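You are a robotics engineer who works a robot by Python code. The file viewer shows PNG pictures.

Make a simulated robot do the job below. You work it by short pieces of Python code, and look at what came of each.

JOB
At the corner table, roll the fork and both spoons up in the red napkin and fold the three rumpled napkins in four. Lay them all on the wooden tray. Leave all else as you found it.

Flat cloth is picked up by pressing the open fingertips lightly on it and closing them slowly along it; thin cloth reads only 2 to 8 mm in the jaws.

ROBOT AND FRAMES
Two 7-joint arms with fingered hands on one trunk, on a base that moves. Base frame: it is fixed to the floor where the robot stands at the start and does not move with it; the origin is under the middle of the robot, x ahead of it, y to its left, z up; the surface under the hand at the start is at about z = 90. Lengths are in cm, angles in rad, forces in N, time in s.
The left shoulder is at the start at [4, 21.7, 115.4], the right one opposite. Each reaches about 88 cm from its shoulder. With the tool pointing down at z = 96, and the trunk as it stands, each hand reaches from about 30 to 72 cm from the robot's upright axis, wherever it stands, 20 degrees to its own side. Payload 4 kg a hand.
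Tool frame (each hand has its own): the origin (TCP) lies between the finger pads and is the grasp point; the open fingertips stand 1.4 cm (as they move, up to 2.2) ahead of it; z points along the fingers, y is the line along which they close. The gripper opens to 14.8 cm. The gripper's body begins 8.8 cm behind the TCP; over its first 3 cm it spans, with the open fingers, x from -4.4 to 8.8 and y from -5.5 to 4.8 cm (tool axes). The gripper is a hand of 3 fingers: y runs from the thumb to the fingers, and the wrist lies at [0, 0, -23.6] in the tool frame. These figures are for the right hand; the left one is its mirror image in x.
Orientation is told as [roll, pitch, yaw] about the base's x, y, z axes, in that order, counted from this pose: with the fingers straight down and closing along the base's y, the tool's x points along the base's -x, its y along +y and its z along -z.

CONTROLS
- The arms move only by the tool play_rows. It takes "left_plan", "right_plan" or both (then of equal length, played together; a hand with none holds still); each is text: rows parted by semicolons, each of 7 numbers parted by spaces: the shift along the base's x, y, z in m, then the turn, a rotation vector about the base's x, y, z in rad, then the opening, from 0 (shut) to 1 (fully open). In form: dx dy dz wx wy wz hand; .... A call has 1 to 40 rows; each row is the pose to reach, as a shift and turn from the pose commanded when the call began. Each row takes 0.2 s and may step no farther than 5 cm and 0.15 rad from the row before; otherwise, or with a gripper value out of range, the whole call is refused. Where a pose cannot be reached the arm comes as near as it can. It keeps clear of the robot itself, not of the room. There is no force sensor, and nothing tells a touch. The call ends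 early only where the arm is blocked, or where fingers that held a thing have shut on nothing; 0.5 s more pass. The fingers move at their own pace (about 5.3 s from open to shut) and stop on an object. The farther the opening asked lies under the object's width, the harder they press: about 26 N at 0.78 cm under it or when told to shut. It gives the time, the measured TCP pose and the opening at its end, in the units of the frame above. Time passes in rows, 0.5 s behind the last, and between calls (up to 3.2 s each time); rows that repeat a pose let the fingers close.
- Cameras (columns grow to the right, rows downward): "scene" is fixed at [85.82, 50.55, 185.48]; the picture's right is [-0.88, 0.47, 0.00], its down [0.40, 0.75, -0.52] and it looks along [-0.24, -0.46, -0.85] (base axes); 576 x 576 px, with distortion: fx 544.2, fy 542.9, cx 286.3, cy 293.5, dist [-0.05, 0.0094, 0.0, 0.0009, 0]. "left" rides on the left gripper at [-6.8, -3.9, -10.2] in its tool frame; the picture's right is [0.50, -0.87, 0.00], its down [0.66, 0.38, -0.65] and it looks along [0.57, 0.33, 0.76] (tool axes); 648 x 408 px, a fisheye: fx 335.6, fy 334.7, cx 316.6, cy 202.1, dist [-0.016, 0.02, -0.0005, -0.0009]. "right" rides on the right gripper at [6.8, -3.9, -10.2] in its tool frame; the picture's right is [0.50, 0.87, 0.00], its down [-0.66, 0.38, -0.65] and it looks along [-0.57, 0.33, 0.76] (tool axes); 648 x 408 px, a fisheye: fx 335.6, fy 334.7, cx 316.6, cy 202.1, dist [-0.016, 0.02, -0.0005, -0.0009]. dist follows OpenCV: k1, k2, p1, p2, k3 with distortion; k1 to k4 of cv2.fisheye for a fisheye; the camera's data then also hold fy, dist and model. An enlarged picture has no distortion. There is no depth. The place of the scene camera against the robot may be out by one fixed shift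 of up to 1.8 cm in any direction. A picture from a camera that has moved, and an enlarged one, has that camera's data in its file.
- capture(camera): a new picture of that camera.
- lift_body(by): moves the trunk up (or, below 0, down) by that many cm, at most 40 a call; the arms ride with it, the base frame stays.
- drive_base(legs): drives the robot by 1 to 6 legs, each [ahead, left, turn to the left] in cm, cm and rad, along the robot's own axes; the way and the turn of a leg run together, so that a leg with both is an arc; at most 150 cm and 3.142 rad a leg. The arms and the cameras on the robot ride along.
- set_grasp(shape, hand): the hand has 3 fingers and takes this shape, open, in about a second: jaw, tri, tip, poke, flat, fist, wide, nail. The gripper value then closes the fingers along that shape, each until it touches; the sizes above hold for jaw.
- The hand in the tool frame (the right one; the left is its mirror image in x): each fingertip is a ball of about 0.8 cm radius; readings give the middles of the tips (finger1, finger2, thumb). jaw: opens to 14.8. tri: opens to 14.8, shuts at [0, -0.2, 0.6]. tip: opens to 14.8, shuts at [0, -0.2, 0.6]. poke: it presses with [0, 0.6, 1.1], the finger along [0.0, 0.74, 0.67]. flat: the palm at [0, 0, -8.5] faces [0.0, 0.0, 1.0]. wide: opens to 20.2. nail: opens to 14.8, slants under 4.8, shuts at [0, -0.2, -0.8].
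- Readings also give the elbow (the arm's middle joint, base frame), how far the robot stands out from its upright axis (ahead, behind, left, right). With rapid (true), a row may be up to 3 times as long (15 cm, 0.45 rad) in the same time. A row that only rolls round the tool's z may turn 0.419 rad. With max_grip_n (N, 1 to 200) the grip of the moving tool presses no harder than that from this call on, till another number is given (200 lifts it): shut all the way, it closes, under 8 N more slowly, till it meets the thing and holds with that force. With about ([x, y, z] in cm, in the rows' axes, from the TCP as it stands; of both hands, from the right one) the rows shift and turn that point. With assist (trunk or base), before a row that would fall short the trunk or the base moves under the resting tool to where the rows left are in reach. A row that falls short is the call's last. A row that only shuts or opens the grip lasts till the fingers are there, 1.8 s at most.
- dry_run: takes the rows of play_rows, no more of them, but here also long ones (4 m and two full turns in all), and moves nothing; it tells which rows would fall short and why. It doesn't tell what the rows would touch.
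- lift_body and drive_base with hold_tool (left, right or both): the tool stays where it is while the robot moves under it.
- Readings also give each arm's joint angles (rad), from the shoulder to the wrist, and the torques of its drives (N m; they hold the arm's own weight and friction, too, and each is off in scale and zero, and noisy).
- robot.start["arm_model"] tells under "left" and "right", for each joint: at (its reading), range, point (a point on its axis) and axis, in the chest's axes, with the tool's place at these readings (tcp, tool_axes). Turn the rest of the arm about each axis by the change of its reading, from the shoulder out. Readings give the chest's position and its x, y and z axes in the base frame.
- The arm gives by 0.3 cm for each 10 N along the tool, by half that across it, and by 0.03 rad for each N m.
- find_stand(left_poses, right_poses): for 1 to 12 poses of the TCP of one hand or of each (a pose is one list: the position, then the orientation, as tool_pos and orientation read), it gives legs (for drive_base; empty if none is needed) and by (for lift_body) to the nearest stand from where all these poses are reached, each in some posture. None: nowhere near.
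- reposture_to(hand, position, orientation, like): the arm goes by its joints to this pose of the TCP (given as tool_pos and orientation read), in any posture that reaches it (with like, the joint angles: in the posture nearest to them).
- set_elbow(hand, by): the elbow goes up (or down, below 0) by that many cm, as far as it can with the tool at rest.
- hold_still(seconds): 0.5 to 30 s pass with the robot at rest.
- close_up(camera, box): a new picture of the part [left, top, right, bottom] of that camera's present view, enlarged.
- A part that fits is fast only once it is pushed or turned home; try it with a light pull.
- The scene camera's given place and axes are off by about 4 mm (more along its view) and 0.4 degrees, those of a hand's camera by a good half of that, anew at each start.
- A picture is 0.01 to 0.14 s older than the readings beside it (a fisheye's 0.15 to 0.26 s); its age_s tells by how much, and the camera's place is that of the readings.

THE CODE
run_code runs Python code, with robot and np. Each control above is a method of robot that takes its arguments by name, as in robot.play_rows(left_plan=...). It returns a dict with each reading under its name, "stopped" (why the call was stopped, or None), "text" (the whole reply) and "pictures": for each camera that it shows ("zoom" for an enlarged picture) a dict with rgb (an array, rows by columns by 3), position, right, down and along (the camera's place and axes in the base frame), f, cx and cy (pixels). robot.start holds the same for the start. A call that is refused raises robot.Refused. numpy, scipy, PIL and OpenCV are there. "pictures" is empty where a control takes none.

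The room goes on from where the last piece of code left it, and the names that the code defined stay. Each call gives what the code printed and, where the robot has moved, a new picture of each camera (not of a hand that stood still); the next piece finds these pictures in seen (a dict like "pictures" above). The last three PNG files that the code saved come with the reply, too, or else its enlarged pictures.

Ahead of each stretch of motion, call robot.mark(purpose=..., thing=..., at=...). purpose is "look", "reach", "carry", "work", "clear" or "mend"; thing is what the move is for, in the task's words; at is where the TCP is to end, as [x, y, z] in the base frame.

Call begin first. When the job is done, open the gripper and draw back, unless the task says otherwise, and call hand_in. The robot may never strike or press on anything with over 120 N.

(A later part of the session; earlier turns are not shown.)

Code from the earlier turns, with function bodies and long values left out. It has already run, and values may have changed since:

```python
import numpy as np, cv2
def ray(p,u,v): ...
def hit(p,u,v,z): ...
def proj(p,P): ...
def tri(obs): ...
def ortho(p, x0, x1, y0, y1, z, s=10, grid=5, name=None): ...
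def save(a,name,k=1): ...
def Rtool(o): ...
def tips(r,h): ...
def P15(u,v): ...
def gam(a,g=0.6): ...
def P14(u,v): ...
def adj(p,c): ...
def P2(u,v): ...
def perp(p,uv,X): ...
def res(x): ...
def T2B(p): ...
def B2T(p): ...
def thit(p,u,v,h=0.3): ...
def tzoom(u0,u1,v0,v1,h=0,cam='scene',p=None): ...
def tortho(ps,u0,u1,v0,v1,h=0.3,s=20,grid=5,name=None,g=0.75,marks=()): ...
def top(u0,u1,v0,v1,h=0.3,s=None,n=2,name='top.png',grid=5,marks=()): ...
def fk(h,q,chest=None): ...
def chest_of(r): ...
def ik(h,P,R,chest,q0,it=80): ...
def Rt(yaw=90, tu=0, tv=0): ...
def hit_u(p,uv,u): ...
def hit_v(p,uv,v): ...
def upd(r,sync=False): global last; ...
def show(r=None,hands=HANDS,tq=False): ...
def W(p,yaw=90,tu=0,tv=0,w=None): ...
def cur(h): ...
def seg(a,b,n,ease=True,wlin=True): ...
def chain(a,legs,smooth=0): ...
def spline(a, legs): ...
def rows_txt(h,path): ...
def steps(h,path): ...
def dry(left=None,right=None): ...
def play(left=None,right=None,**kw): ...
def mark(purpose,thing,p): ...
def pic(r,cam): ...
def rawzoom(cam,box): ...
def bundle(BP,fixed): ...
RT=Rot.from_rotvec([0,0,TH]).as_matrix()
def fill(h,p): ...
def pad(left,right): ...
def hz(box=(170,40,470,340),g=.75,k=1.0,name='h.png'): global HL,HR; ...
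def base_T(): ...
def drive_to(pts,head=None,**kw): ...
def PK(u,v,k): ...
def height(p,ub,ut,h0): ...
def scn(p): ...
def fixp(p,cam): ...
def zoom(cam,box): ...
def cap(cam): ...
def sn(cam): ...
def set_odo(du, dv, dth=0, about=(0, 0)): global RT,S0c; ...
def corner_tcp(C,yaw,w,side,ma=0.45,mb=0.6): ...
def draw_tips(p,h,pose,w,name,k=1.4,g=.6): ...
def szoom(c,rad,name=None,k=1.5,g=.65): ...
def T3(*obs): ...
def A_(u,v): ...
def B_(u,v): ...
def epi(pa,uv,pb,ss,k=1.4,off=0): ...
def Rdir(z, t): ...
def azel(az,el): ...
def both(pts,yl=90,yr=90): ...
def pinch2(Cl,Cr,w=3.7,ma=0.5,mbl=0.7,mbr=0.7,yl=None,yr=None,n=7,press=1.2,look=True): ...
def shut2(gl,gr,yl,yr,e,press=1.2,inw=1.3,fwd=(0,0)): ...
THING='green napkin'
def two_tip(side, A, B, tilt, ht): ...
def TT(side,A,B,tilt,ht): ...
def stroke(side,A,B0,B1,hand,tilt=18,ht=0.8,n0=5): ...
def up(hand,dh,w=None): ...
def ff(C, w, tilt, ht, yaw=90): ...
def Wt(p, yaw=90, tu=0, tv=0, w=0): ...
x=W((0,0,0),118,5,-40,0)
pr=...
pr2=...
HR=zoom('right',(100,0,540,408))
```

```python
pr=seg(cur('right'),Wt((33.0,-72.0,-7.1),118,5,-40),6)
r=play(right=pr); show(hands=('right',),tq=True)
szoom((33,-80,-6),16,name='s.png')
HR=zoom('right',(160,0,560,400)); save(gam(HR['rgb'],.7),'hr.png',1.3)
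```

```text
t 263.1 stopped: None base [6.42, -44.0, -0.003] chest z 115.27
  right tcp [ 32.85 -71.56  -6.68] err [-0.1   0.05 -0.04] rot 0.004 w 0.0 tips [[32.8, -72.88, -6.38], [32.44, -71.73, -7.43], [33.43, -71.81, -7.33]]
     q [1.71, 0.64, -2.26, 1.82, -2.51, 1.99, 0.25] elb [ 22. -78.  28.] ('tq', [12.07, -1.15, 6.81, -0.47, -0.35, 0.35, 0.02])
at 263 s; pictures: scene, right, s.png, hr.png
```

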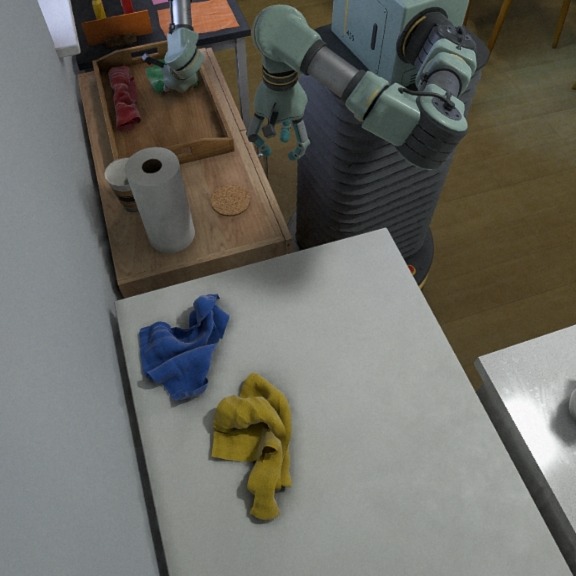

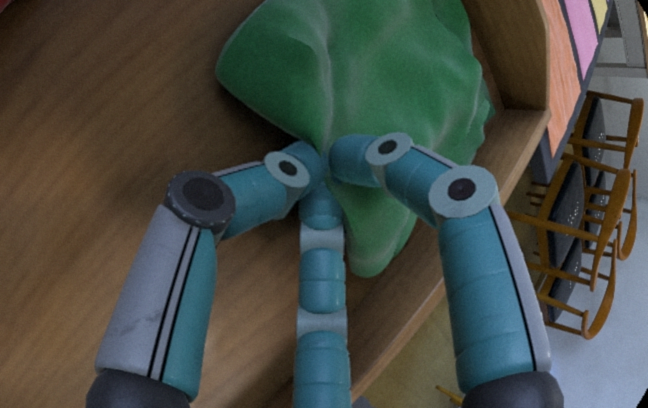

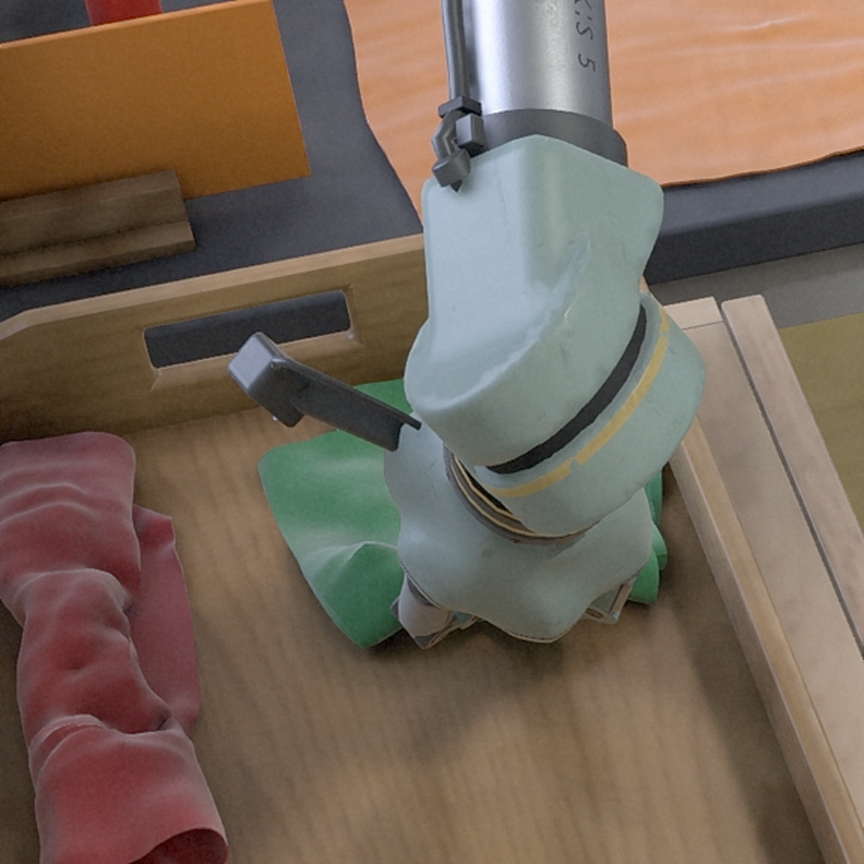

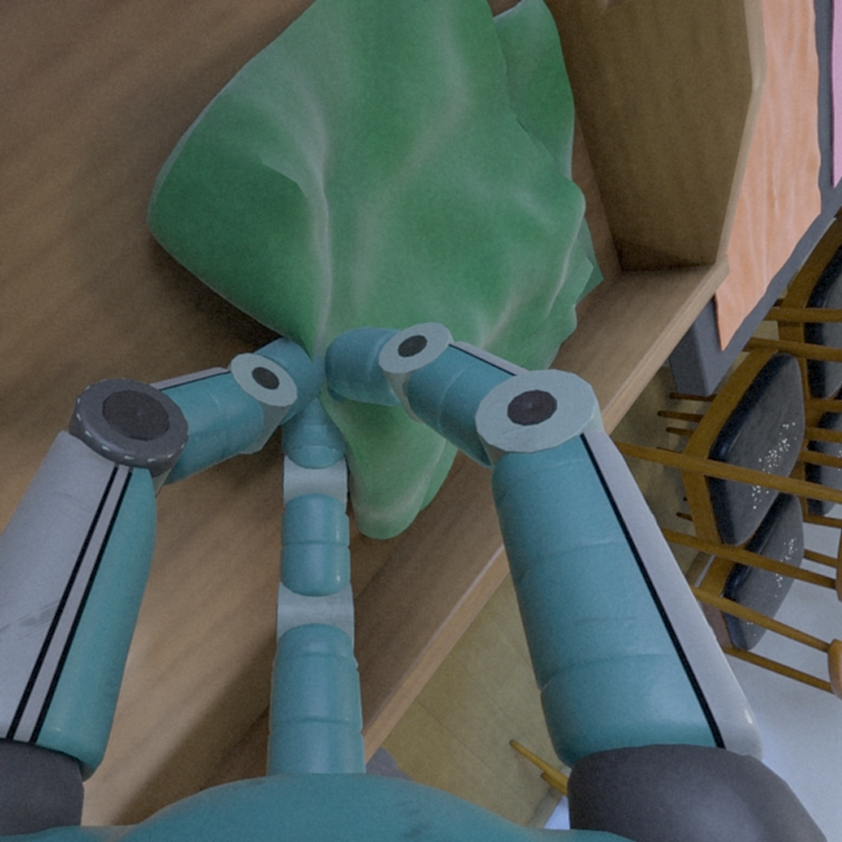

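```python
mark('clear',THING,(33,-64,6))
pr=spline(cur('right'),[(Wt((33.0,-71.4,-6.6),118,5,-40,2.6),5),(Wt((33.0,-68.5,-4.5),118,5,-40,3.2),3),(Wt((31,-65,5),114,5,-25,4),5)])
r=play(right=pr); show(hands=('right',))
szoom((33,-80,-6),16,name='s.png')
HR=zoom('right',(160,0,560,400)); save(gam(HR['rgb'],.7),'hr.png',1.3)
top(20,56,-93,-55,-8.5,n=3,name='top.png',grid=2)
```

```text
t 266.8 stopped: None base [6.42, -43.99, -0.003] chest z 115.27
  right tcp [ 30.9  -64.69   5.55] err [-0.05  0.05  0.01] rot 0.003 w 3.81 tips [[30.6, -67.44, 6.14], [28.7, -63.48, 4.15], [33.36, -63.93, 4.72]]
     q [1.94, 0.71, -2.02, 1.99, -2.28, 2.07, 0.24] elb [ 19. -80.  35.]
at 267 s; pictures: scene, right, s.png, hr.png, top.png
```

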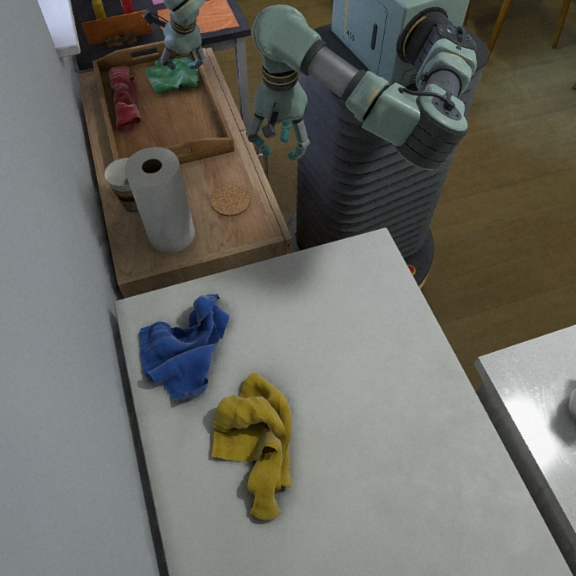

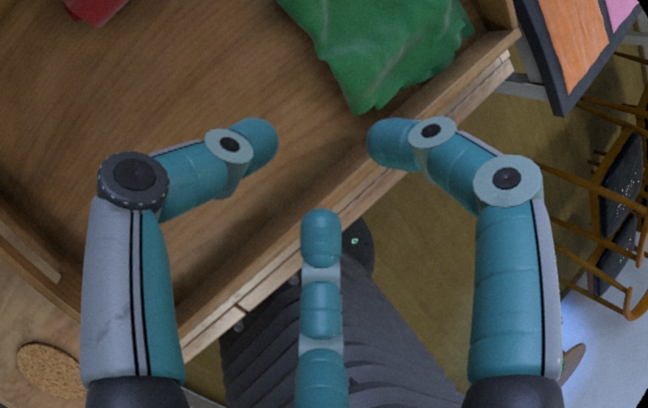

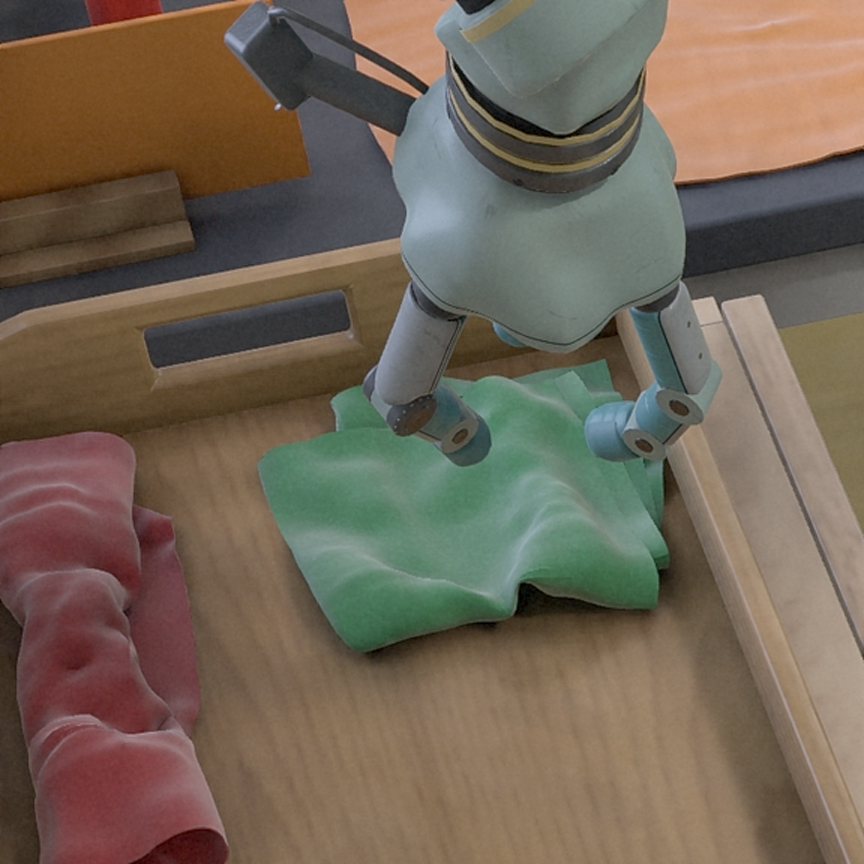

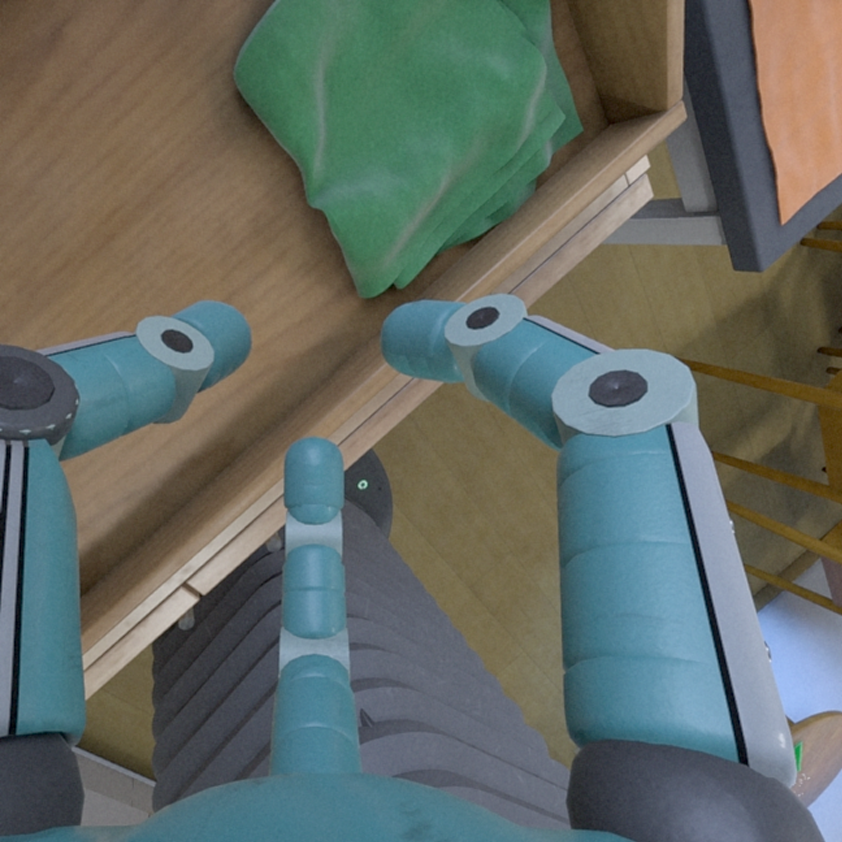

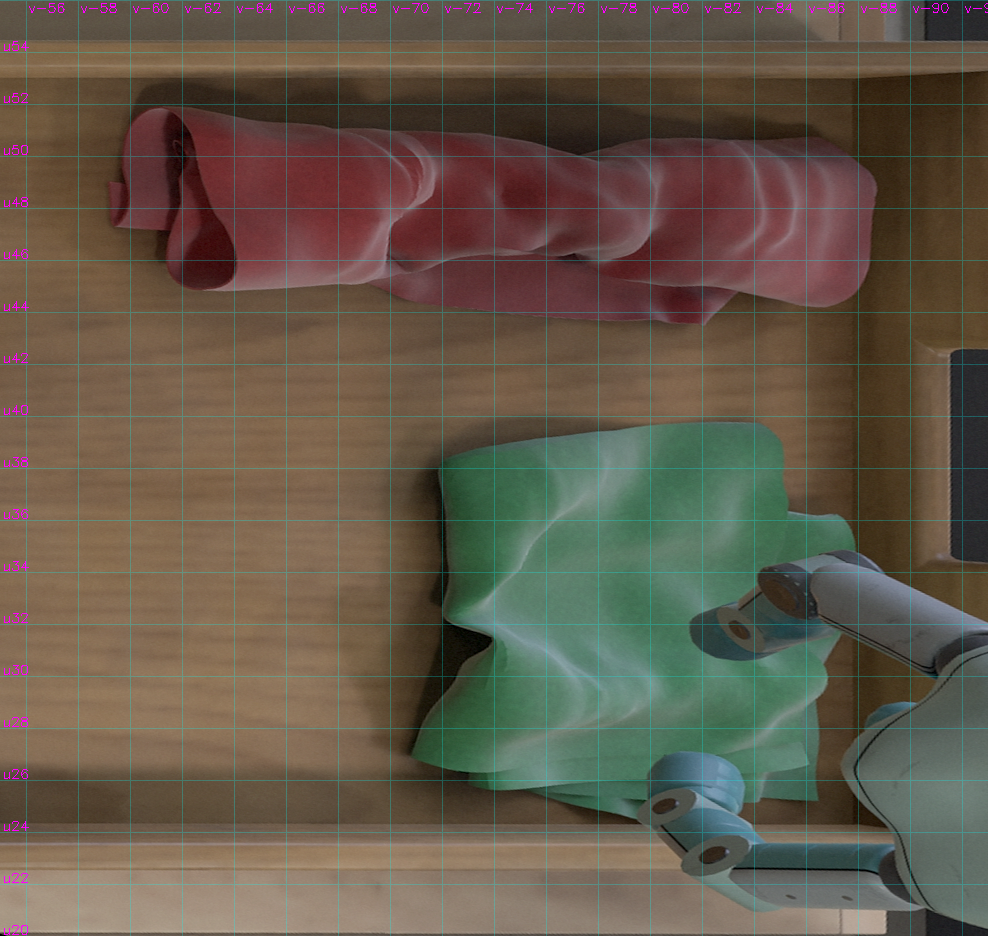

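```python
ZB=szoom((47.5,14.5,1),12.5,name='b.png',k=1.9,g=.55)
ZY=szoom((41,37,1),14.5,name='y.png',k=1.9,g=.75)
top(35,61,1,28,0.5,n=3,name='top.png',grid=2)
```

```text
at 267 s; pictures: b.png, y.png, top.png
```

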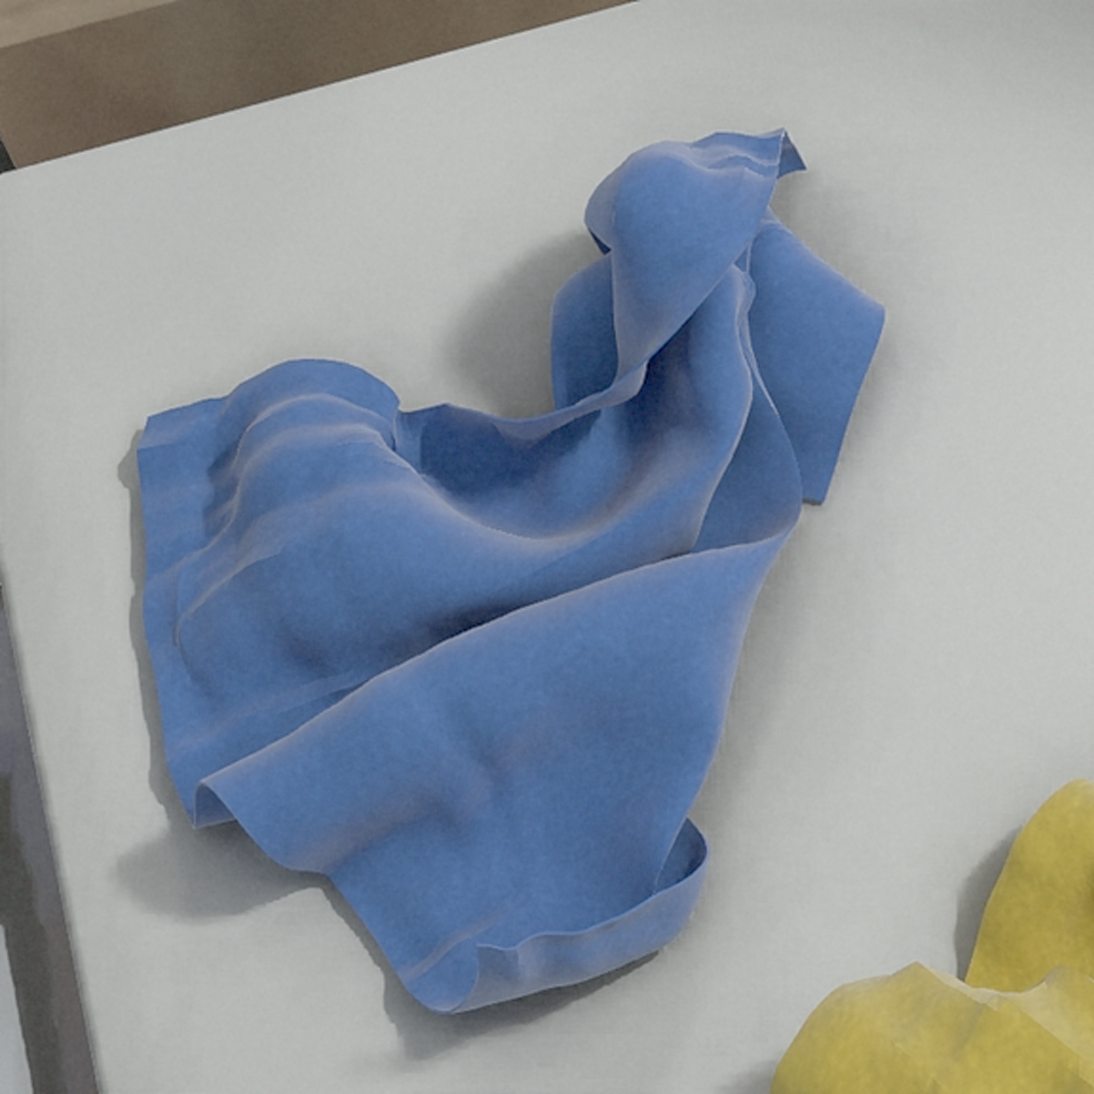

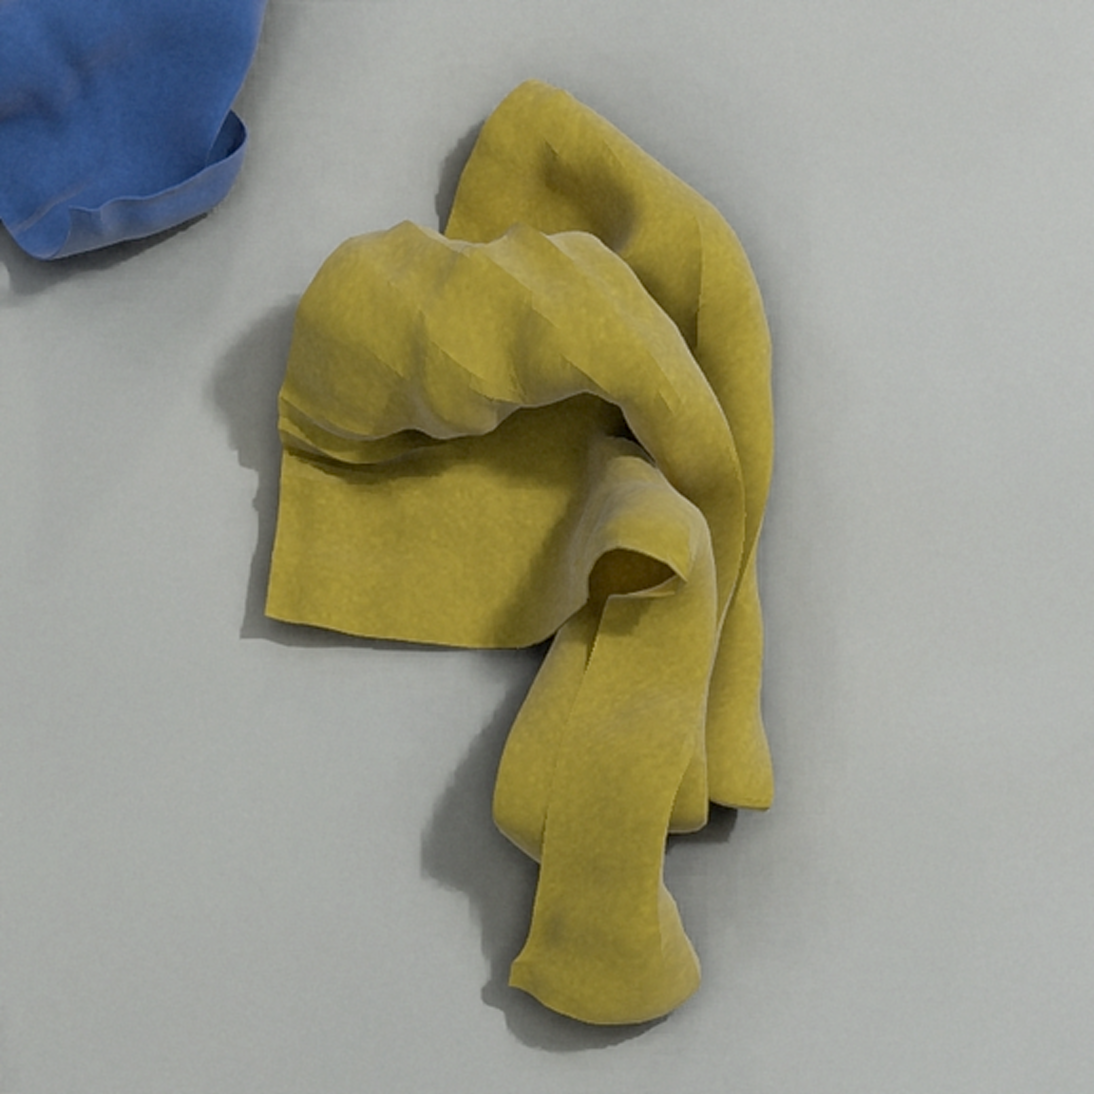

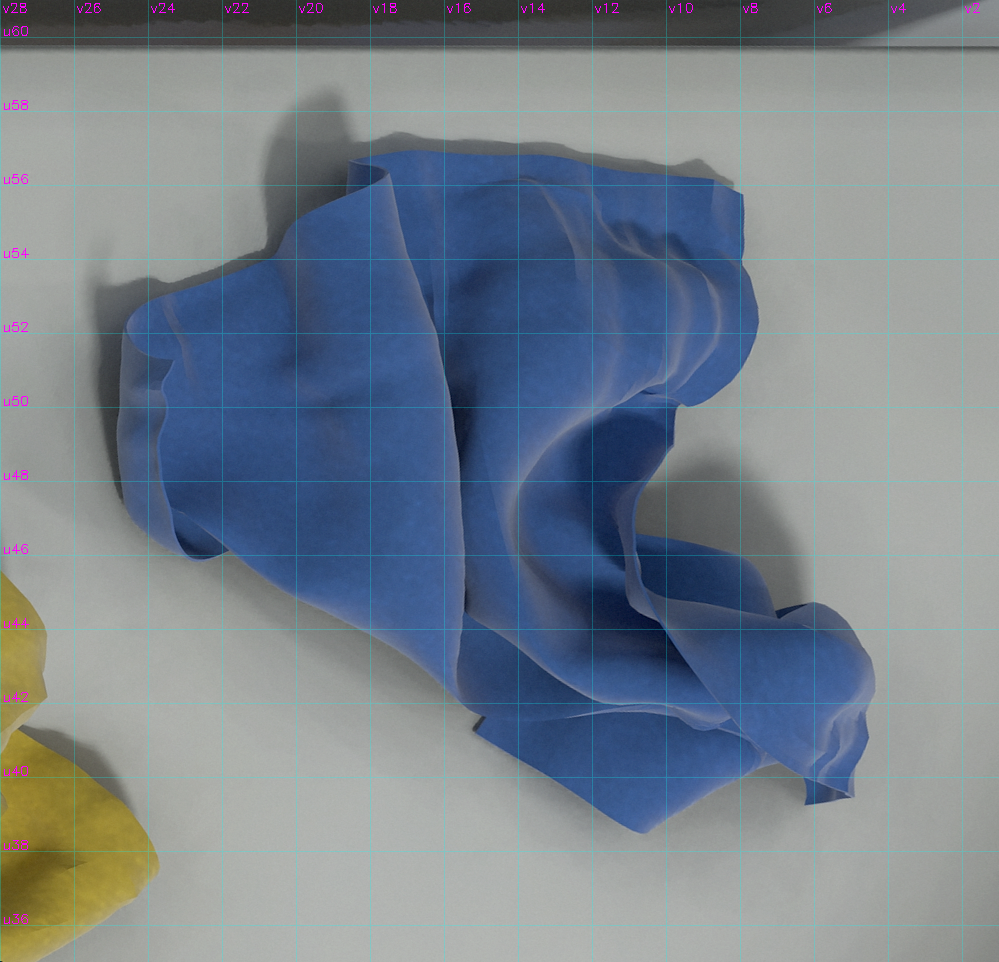

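```python
THING='yellow napkin'
mark('reach',THING,(42,35,2))
pr=spline(cur('right'),[(W((27,-52,14),100,3,-10,4),4),(W((22,-39,19),90,0,0,4),5)])
r=play(right=pr)
r=drive_to([(-31,-19),(-30.2,2.6)]); show()
HL=cap('left'); 
```

```text
[[-8.73, 24.96, 0.0], [4.17, 21.21, 0.0]] (array([-30.91617415,   2.76986934]), 0.003)
t 273.6 stopped: None base [1.32, 2.46, 0.003] chest z 115.27
  left tcp [ 8.5  34.61 20.04] err [0. 0. 0.] rot 0.0 w 3.99 tips [[7.08, 36.98, 19.45], [7.06, 32.28, 19.37], [11.29, 34.6, 19.36]]
     q [1.95, 0.84, -1.48, 1.87, -2.08, 2.34, 0.06] elb [-10.  54.  35.] 
  right tcp [ 9.91  6.46 19.01] err [0. 0. 0.] rot 0.0 w 3.81 tips [[8.52, 4.08, 18.41], [8.48, 8.89, 18.45], [12.54, 6.49, 18.38]]
     q [1.9, 0.32, -1.4, 1.84, -1.96, 2.16, 0.98] elb [ 11. -21.  37.]
at 274 s; pictures: scene, right, left
```

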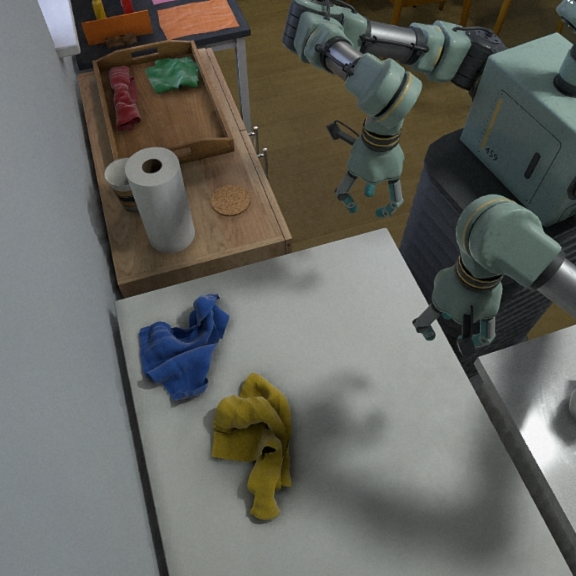

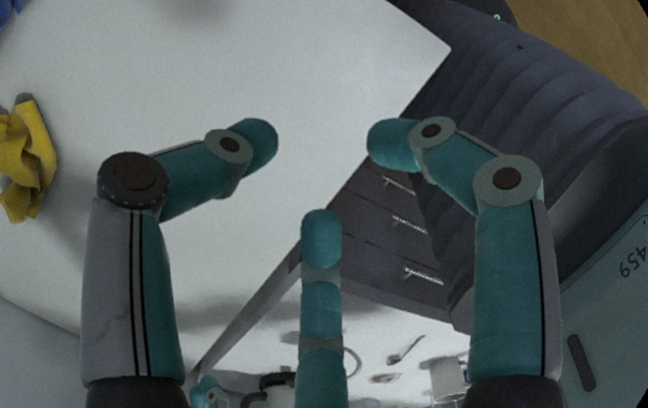

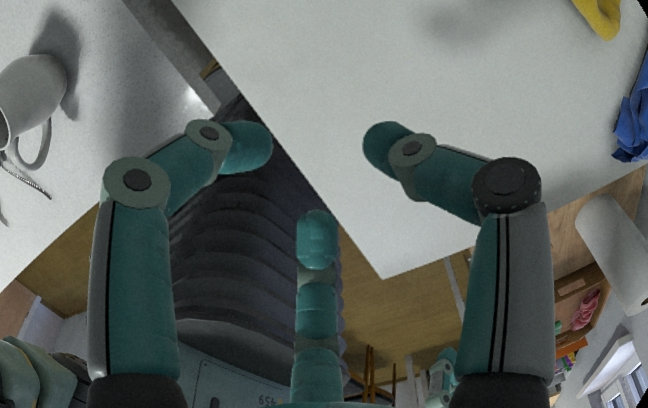

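```python
ZY=szoom((41,37,1),14.5)
top(31,52,21,52,0.5,n=3,name='top.png',grid=2)
pl=spline(cur('left'),[(Wt((38,38,10),90,28,0,4),10)])
d_=dry(pl+[Wt((41,36,1),90,28,0,4)],None)
```

```text
left 11 rows, max step 9.70 cm 0.049 rad
every row is in reach
left fingertips at the last pose, as now bent (base frame): [[76.8, 26.3, 90.4], [76.0, 21.6, 90.4], [80.0, 23.4, 92.4]]
at 274 s; pictures: scene, top.png
```

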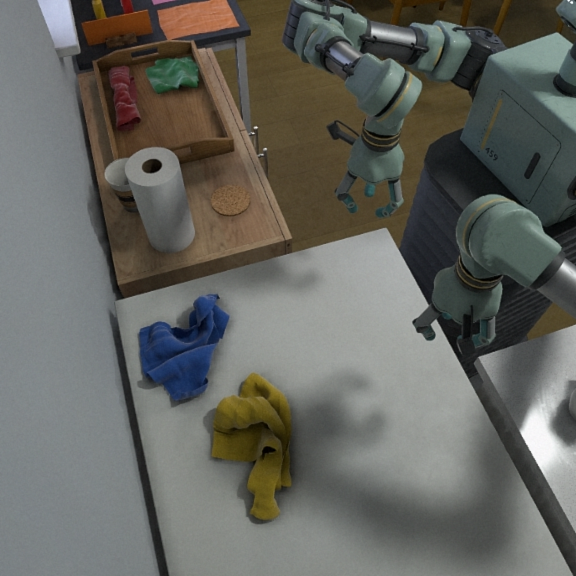

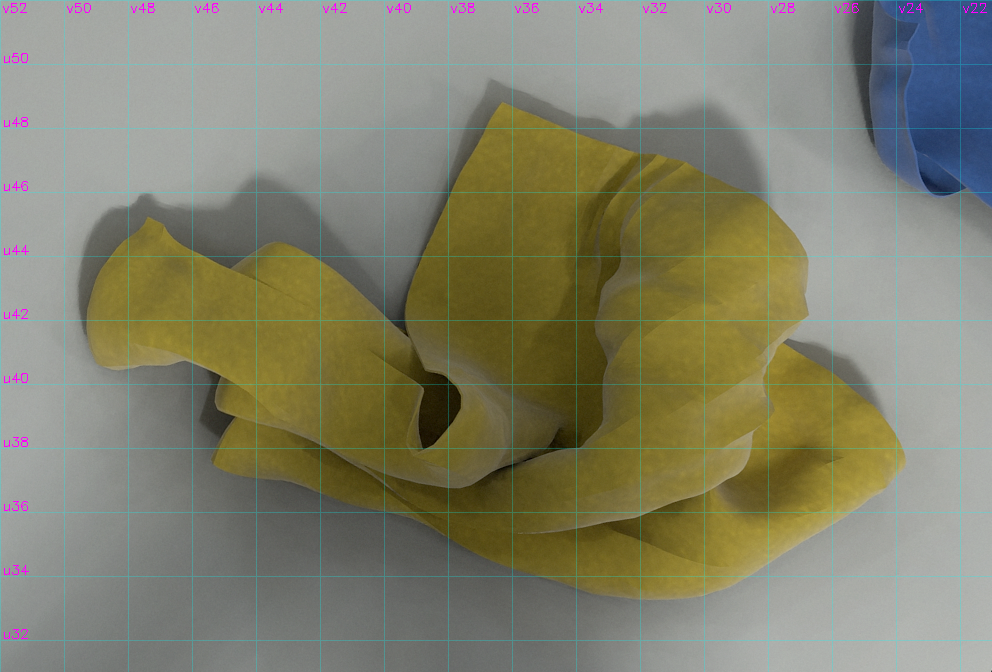

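```python
def ff2(A,B,tilt):
    # left-hand-side finger tip at A, right-hand-side finger tip at B (u,v,h), thumb beyond them, raised by the tilt
    A=np.array(A,float);B=np.array(B,float); L=np.linalg.norm(A-B); e=(A-B)/L; rho=L/np.sqrt(3)
    n=np.cross(e,[0,0,1.]); n/=np.linalg.norm(n); Z=np.cross(n,e); t=np.radians(tilt)
    m=n*np.cos(t)+Z*np.sin(t); z=n*np.sin(t)-Z*np.cos(t)
    P=(A+B)/2+m*rho/2-0.6*z
    return (T2B(P),Rdir(z,m),min(14.8,2*(rho-0.8)))
A0=np.array([38.3,41.0,1.45]);B0=np.array([37.8,28.0,1.0]);U=np.array([0,0,1.])
x=ff2(A0,B0,20); print(B2T(x[0]),x[2],RT.T@x[1][:,2])
pl=spline(cur('left'),[(ff2(A0+7*U-[4,0,0],B0+7*U-[4,0,0],19),11),(ff2(A0+4*U,B0+4*U,20),4)])
d_=dry(pl+seg(pl[-1],x,4),None)
```

```text
[41.37104848 34.30829977  3.07295283] 13.431189795444228 [ 0.34301593  0.01931546 -0.93913097]
left 19 rows, max step 3.86 cm 0.031 rad
every row is in reach
left fingertips at the last pose, as now bent (base frame): [[77.1, 24.7, 92.2], [76.1, 20.0, 92.0], [80.5, 21.5, 93.5]]
at 274 s; pictures: scene
```

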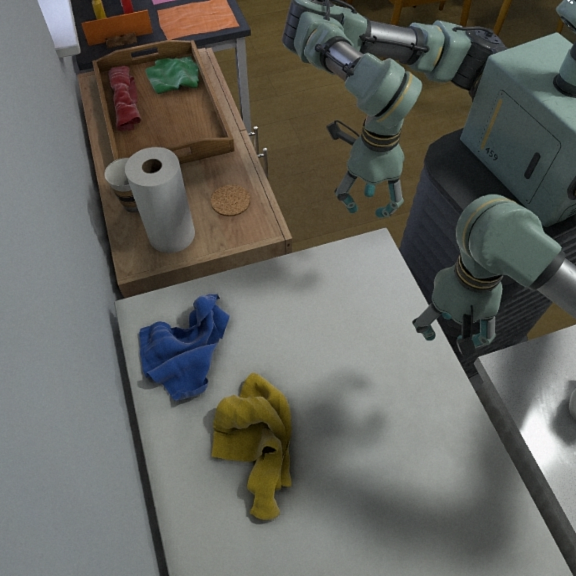

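```python
mark('reach',THING,(41.4,34.3,3))
r=play(left=pl); show(hands=('left',))
HL=zoom('left',(120,0,520,400)); save(gam(HL['rgb'],.8),'hl.png',1.4)
```

```text
t 277.4 stopped: None base [1.32, 2.46, 0.003] chest z 115.27
  left tcp [41.64 34.34  7.01] err [ 0.27  0.03 -0.06] rot 0.003 w 13.32 tips [[38.45, 41.1, 5.4], [38.1, 27.98, 4.96], [48.89, 33.96, 8.96]]
     q [1.62, 0.17, -1.45, 0.44, -2.19, 1.57, -0.38] elb [ 5. 34. 27.]
at 277 s; pictures: scene, left, hl.png
```

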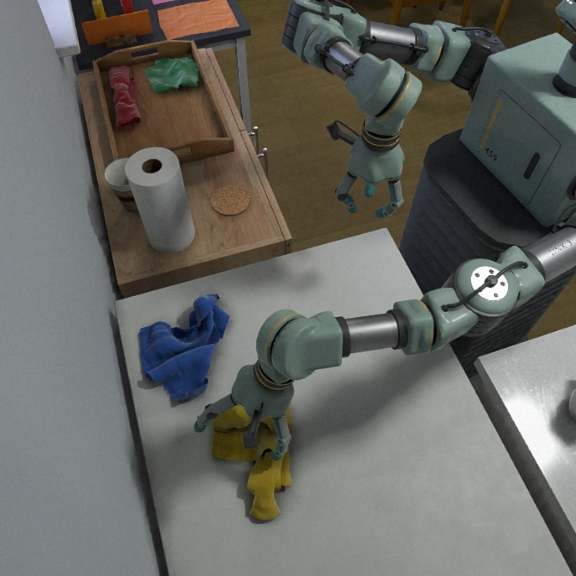

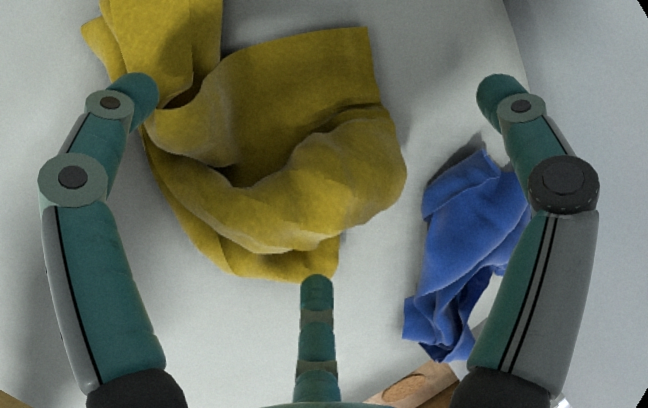

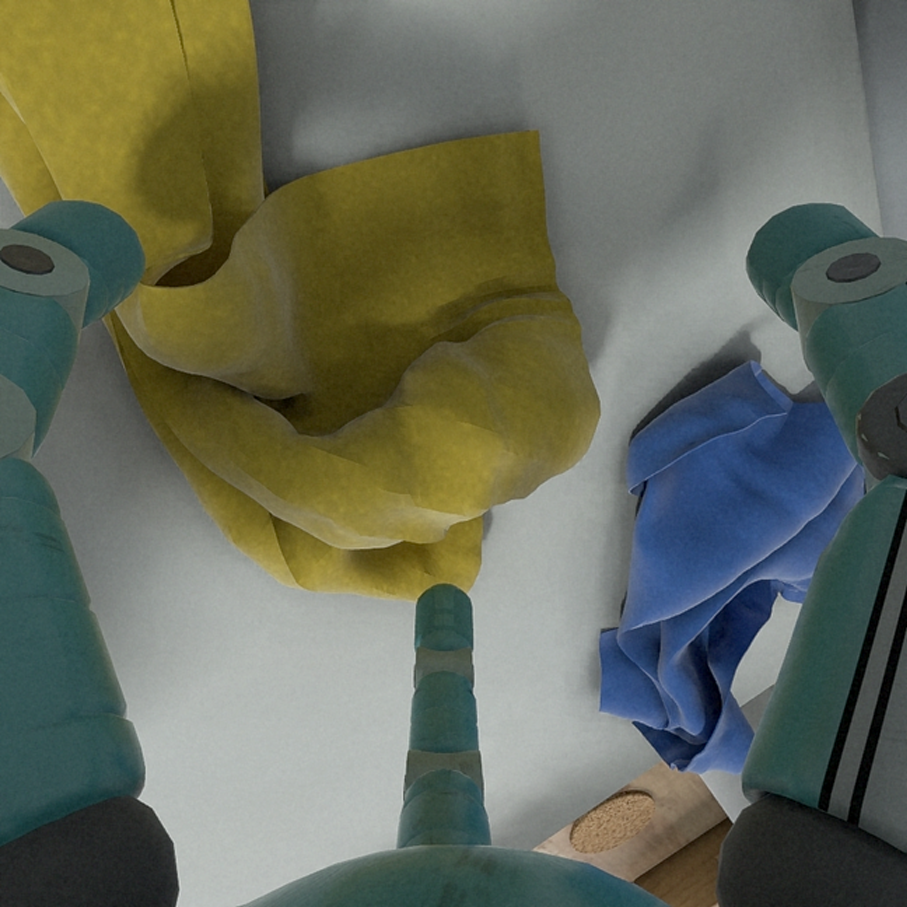

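```python
A0=np.array([39.0,41.0,1.4]);B0=np.array([37.6,27.8,1.0]);D=np.array([-25.5,-18.5,0])
mark('work',THING,(16,16,3))
p1=seg(cur('left'),ff2(A0,B0,21),4)
p2=seg(p1[-1],ff2(A0+D,B0+D,21),15)
p3=seg(p2[-1],ff2(A0+D+5*U,B0+D+5*U,18),3)
d_=dry(p1+p2+p3,None)
r=play(left=p1+p2+p3); show(hands=('left',))
```

```text
left 22 rows, max step 2.73 cm 0.022 rad
left hand would fall short: row 18, 19, 20, 21, 22 (row 18: the arm would meet the other arm; short by 0.7 cm and 0.0 rad; another posture of the arm reaches the last pose; with assist the robot looks for a place from which the rows are in reach)
left fingertips at the last pose, as now bent (base frame): [[48.3, 14.7, 96.5], [45.0, 2.1, 96.1], [56.9, 5.5, 99.8]]
t 281.4 stopped: None base [1.32, 2.46, 0.003] chest z 115.08
  left tcp [17.59 16.46  3.12] err [ 1.36  0.98 -4.83] rot 0.052 w 13.62 tips [[14.89, 23.4, 1.35], [13.58, 10.25, 1.08], [24.78, 15.57, 5.22]]
     q [1.52, 0.45, -1.5, 2.02, -2.56, 1.9, 0.69] elb [ 1. 44. 24.]
at 281 s; pictures: scene, left
```

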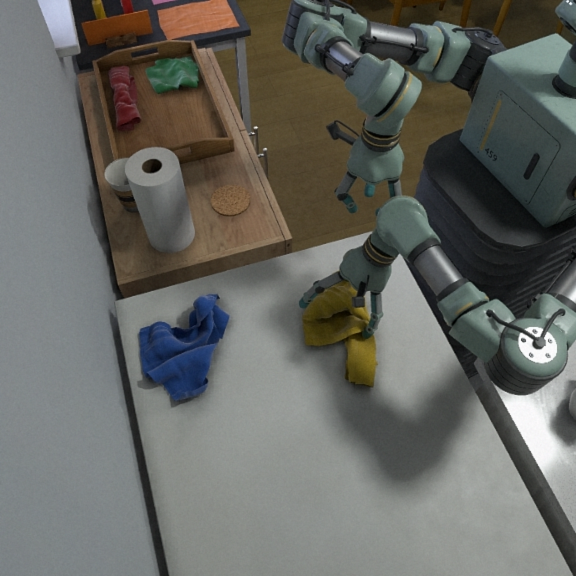

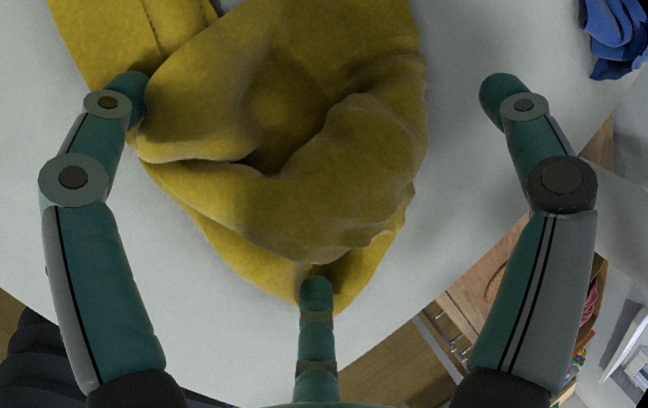

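```python
print(r['text'][:900])
upd(r,True); show()
ZY=szoom((19,20,1),14.5,name='y.png',k=1.8,g=.75)
top(8,29,4,36,0.5,n=3,name='top.png',grid=2)
```

```text
time_s: 281.4
left_tool_pos: [51.39, 8.25, 93.22]
left_orientation: [-0.366, -0.03, 1.307]
left_width: 13.62
left_shape: jaw
left_fingertips: [[-6.56, 3.89, 0.62], [6.65, 3.78, 0.52], [0.08, -7.51, 0.63]]
left_joint angles: [1.525, 0.447, -1.503, 2.025, -2.564, 1.901, 0.686]
left_joint torques: [16.72, -1.24, 7.05, 0.77, -0.26, -0.16, -0.02]
left_elbow: [39.6, 37.6, 113.8]
left hand out of reach, approached as far as the arm can: row 18 (row 18: the arm would meet the other arm; short by 0.7 cm and 0.0 rad)
right_tool_pos: [42.23, -0.41, 109.1]
right_orientation: [-0.002, 0.0, 1.415]
right_width: 3.81
right_shape: jaw
right_fingertips: [[2.38, 1.4, 0.6], [-2.44, 1.42, 0.56], [-0.02, -2.63, 0.64]]
right_joint angles: [1.901, 0.323, -1.401, 1.84, -1.953, 2.164, 0.974]
right_joint torques: [12.01, 0.99, 7.76, -2.12, -0.27, -0.23, -0.01]
right_elbow: [38.9, -27.6, 127.1]
left joints allow a 
t 281.4 stopped: None base [1.32, 2.46, 0.003] chest z 115.08
  left tcp [17.59 16.46  3.12] err [0. 0. 0.] rot 0.0 w 13.62 tips [[14.89, 23.4, 1.35], [13.58, 10.25, 1.08], [24.78, 15.57, 5.22]]
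     q [1.52, 0.45, -1.5, 2.02, -2.56, 1.9, 0.69] elb [ 1. 44. 24.] 
  right tcp [ 9.93  6.45 19.  ] err [0. 0. 0.] rot 0.0 w 3.81 tips [[8.54, 4.07, 18.4], [8.5, 8.89, 18.44], [12.56, 6.49, 18.37]]
     q [1.9, 0.32, -1.4, 1.84, -1.95, 2.16, 0.97] elb [ 11. -21.  37.]
at 281 s; pictures: y.png, top.png
```

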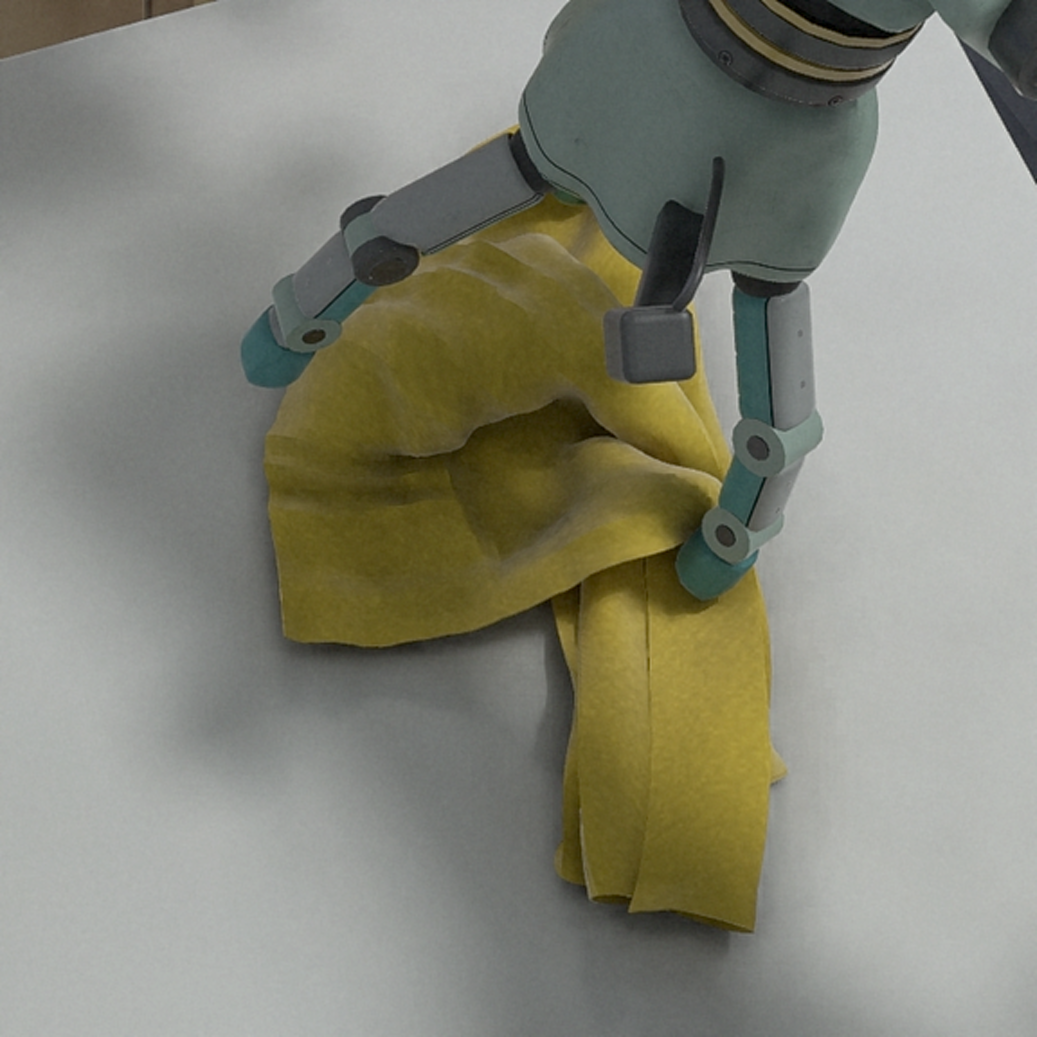

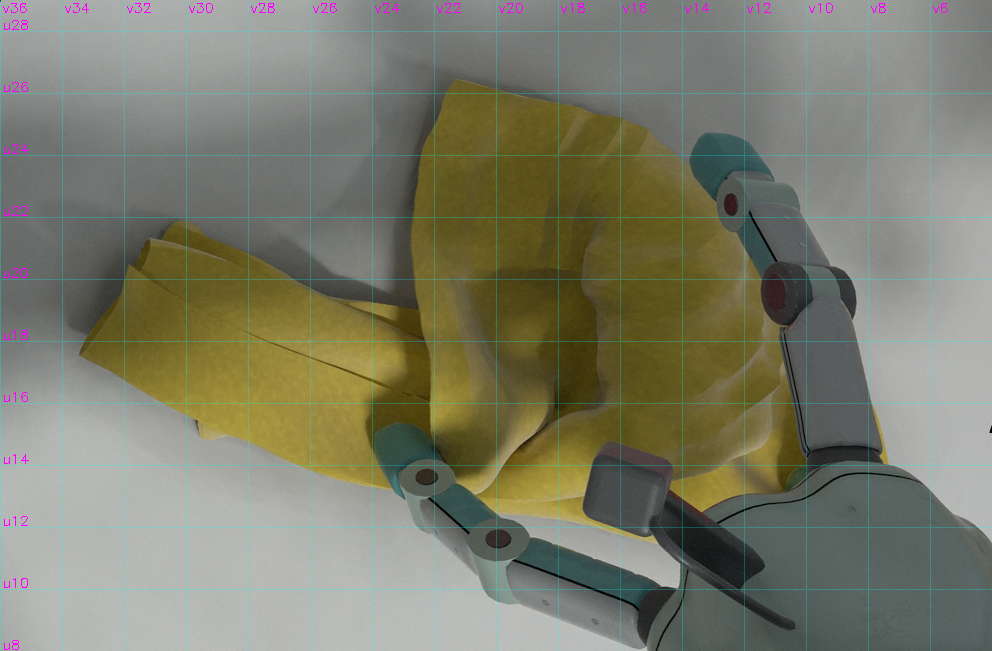

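```python
def okdry(l=None,r_=None):
    d_=dry(l,r_); return 'every row is in reach' in d_['text']
mark('reach',THING,(20,33,6))
a=cur('left')
pl=spline(a,[((a[0]+T2B((0.3,1,4.2))-T2B((0,0,0)),a[1],13.0),3),(Wt((19,27,8),86,10,-8,8),6),(Wt((19.5,35,6),90,0,-18,4),8)])
if okdry(pl):
    r=play(left=pl); show(hands=('left',))
    HL=zoom('left',(170,60,470,360)); save(gam(HL['rgb'],.8),'hl.png',1.4)
    ZY=szoom((20,27,1),9,name='y.png',k=1.6,g=.75)
```

```text
left 17 rows, max step 2.00 cm 0.040 rad
every row is in reach
left fingertips at the last pose, as now bent (base frame): [[53.4, 33.1, 94.0], [51.4, 20.7, 98.1], [63.7, 25.1, 96.1]]
t 285.8 stopped: None base [1.32, 2.46, 0.003] chest z 115.08
  left tcp [19.43 35.27  6.51] err [-0.07  0.08 -0.06] rot 0.003 w 3.99 tips [[18.04, 37.33, 5.13], [18.0, 32.84, 6.58], [22.23, 35.07, 5.91]]
     q [1.54, 0.78, -1.38, 1.46, -1.96, 1.92, -0.09] elb [-7. 53. 25.]
at 286 s; pictures: scene, left, hl.png, y.png
```

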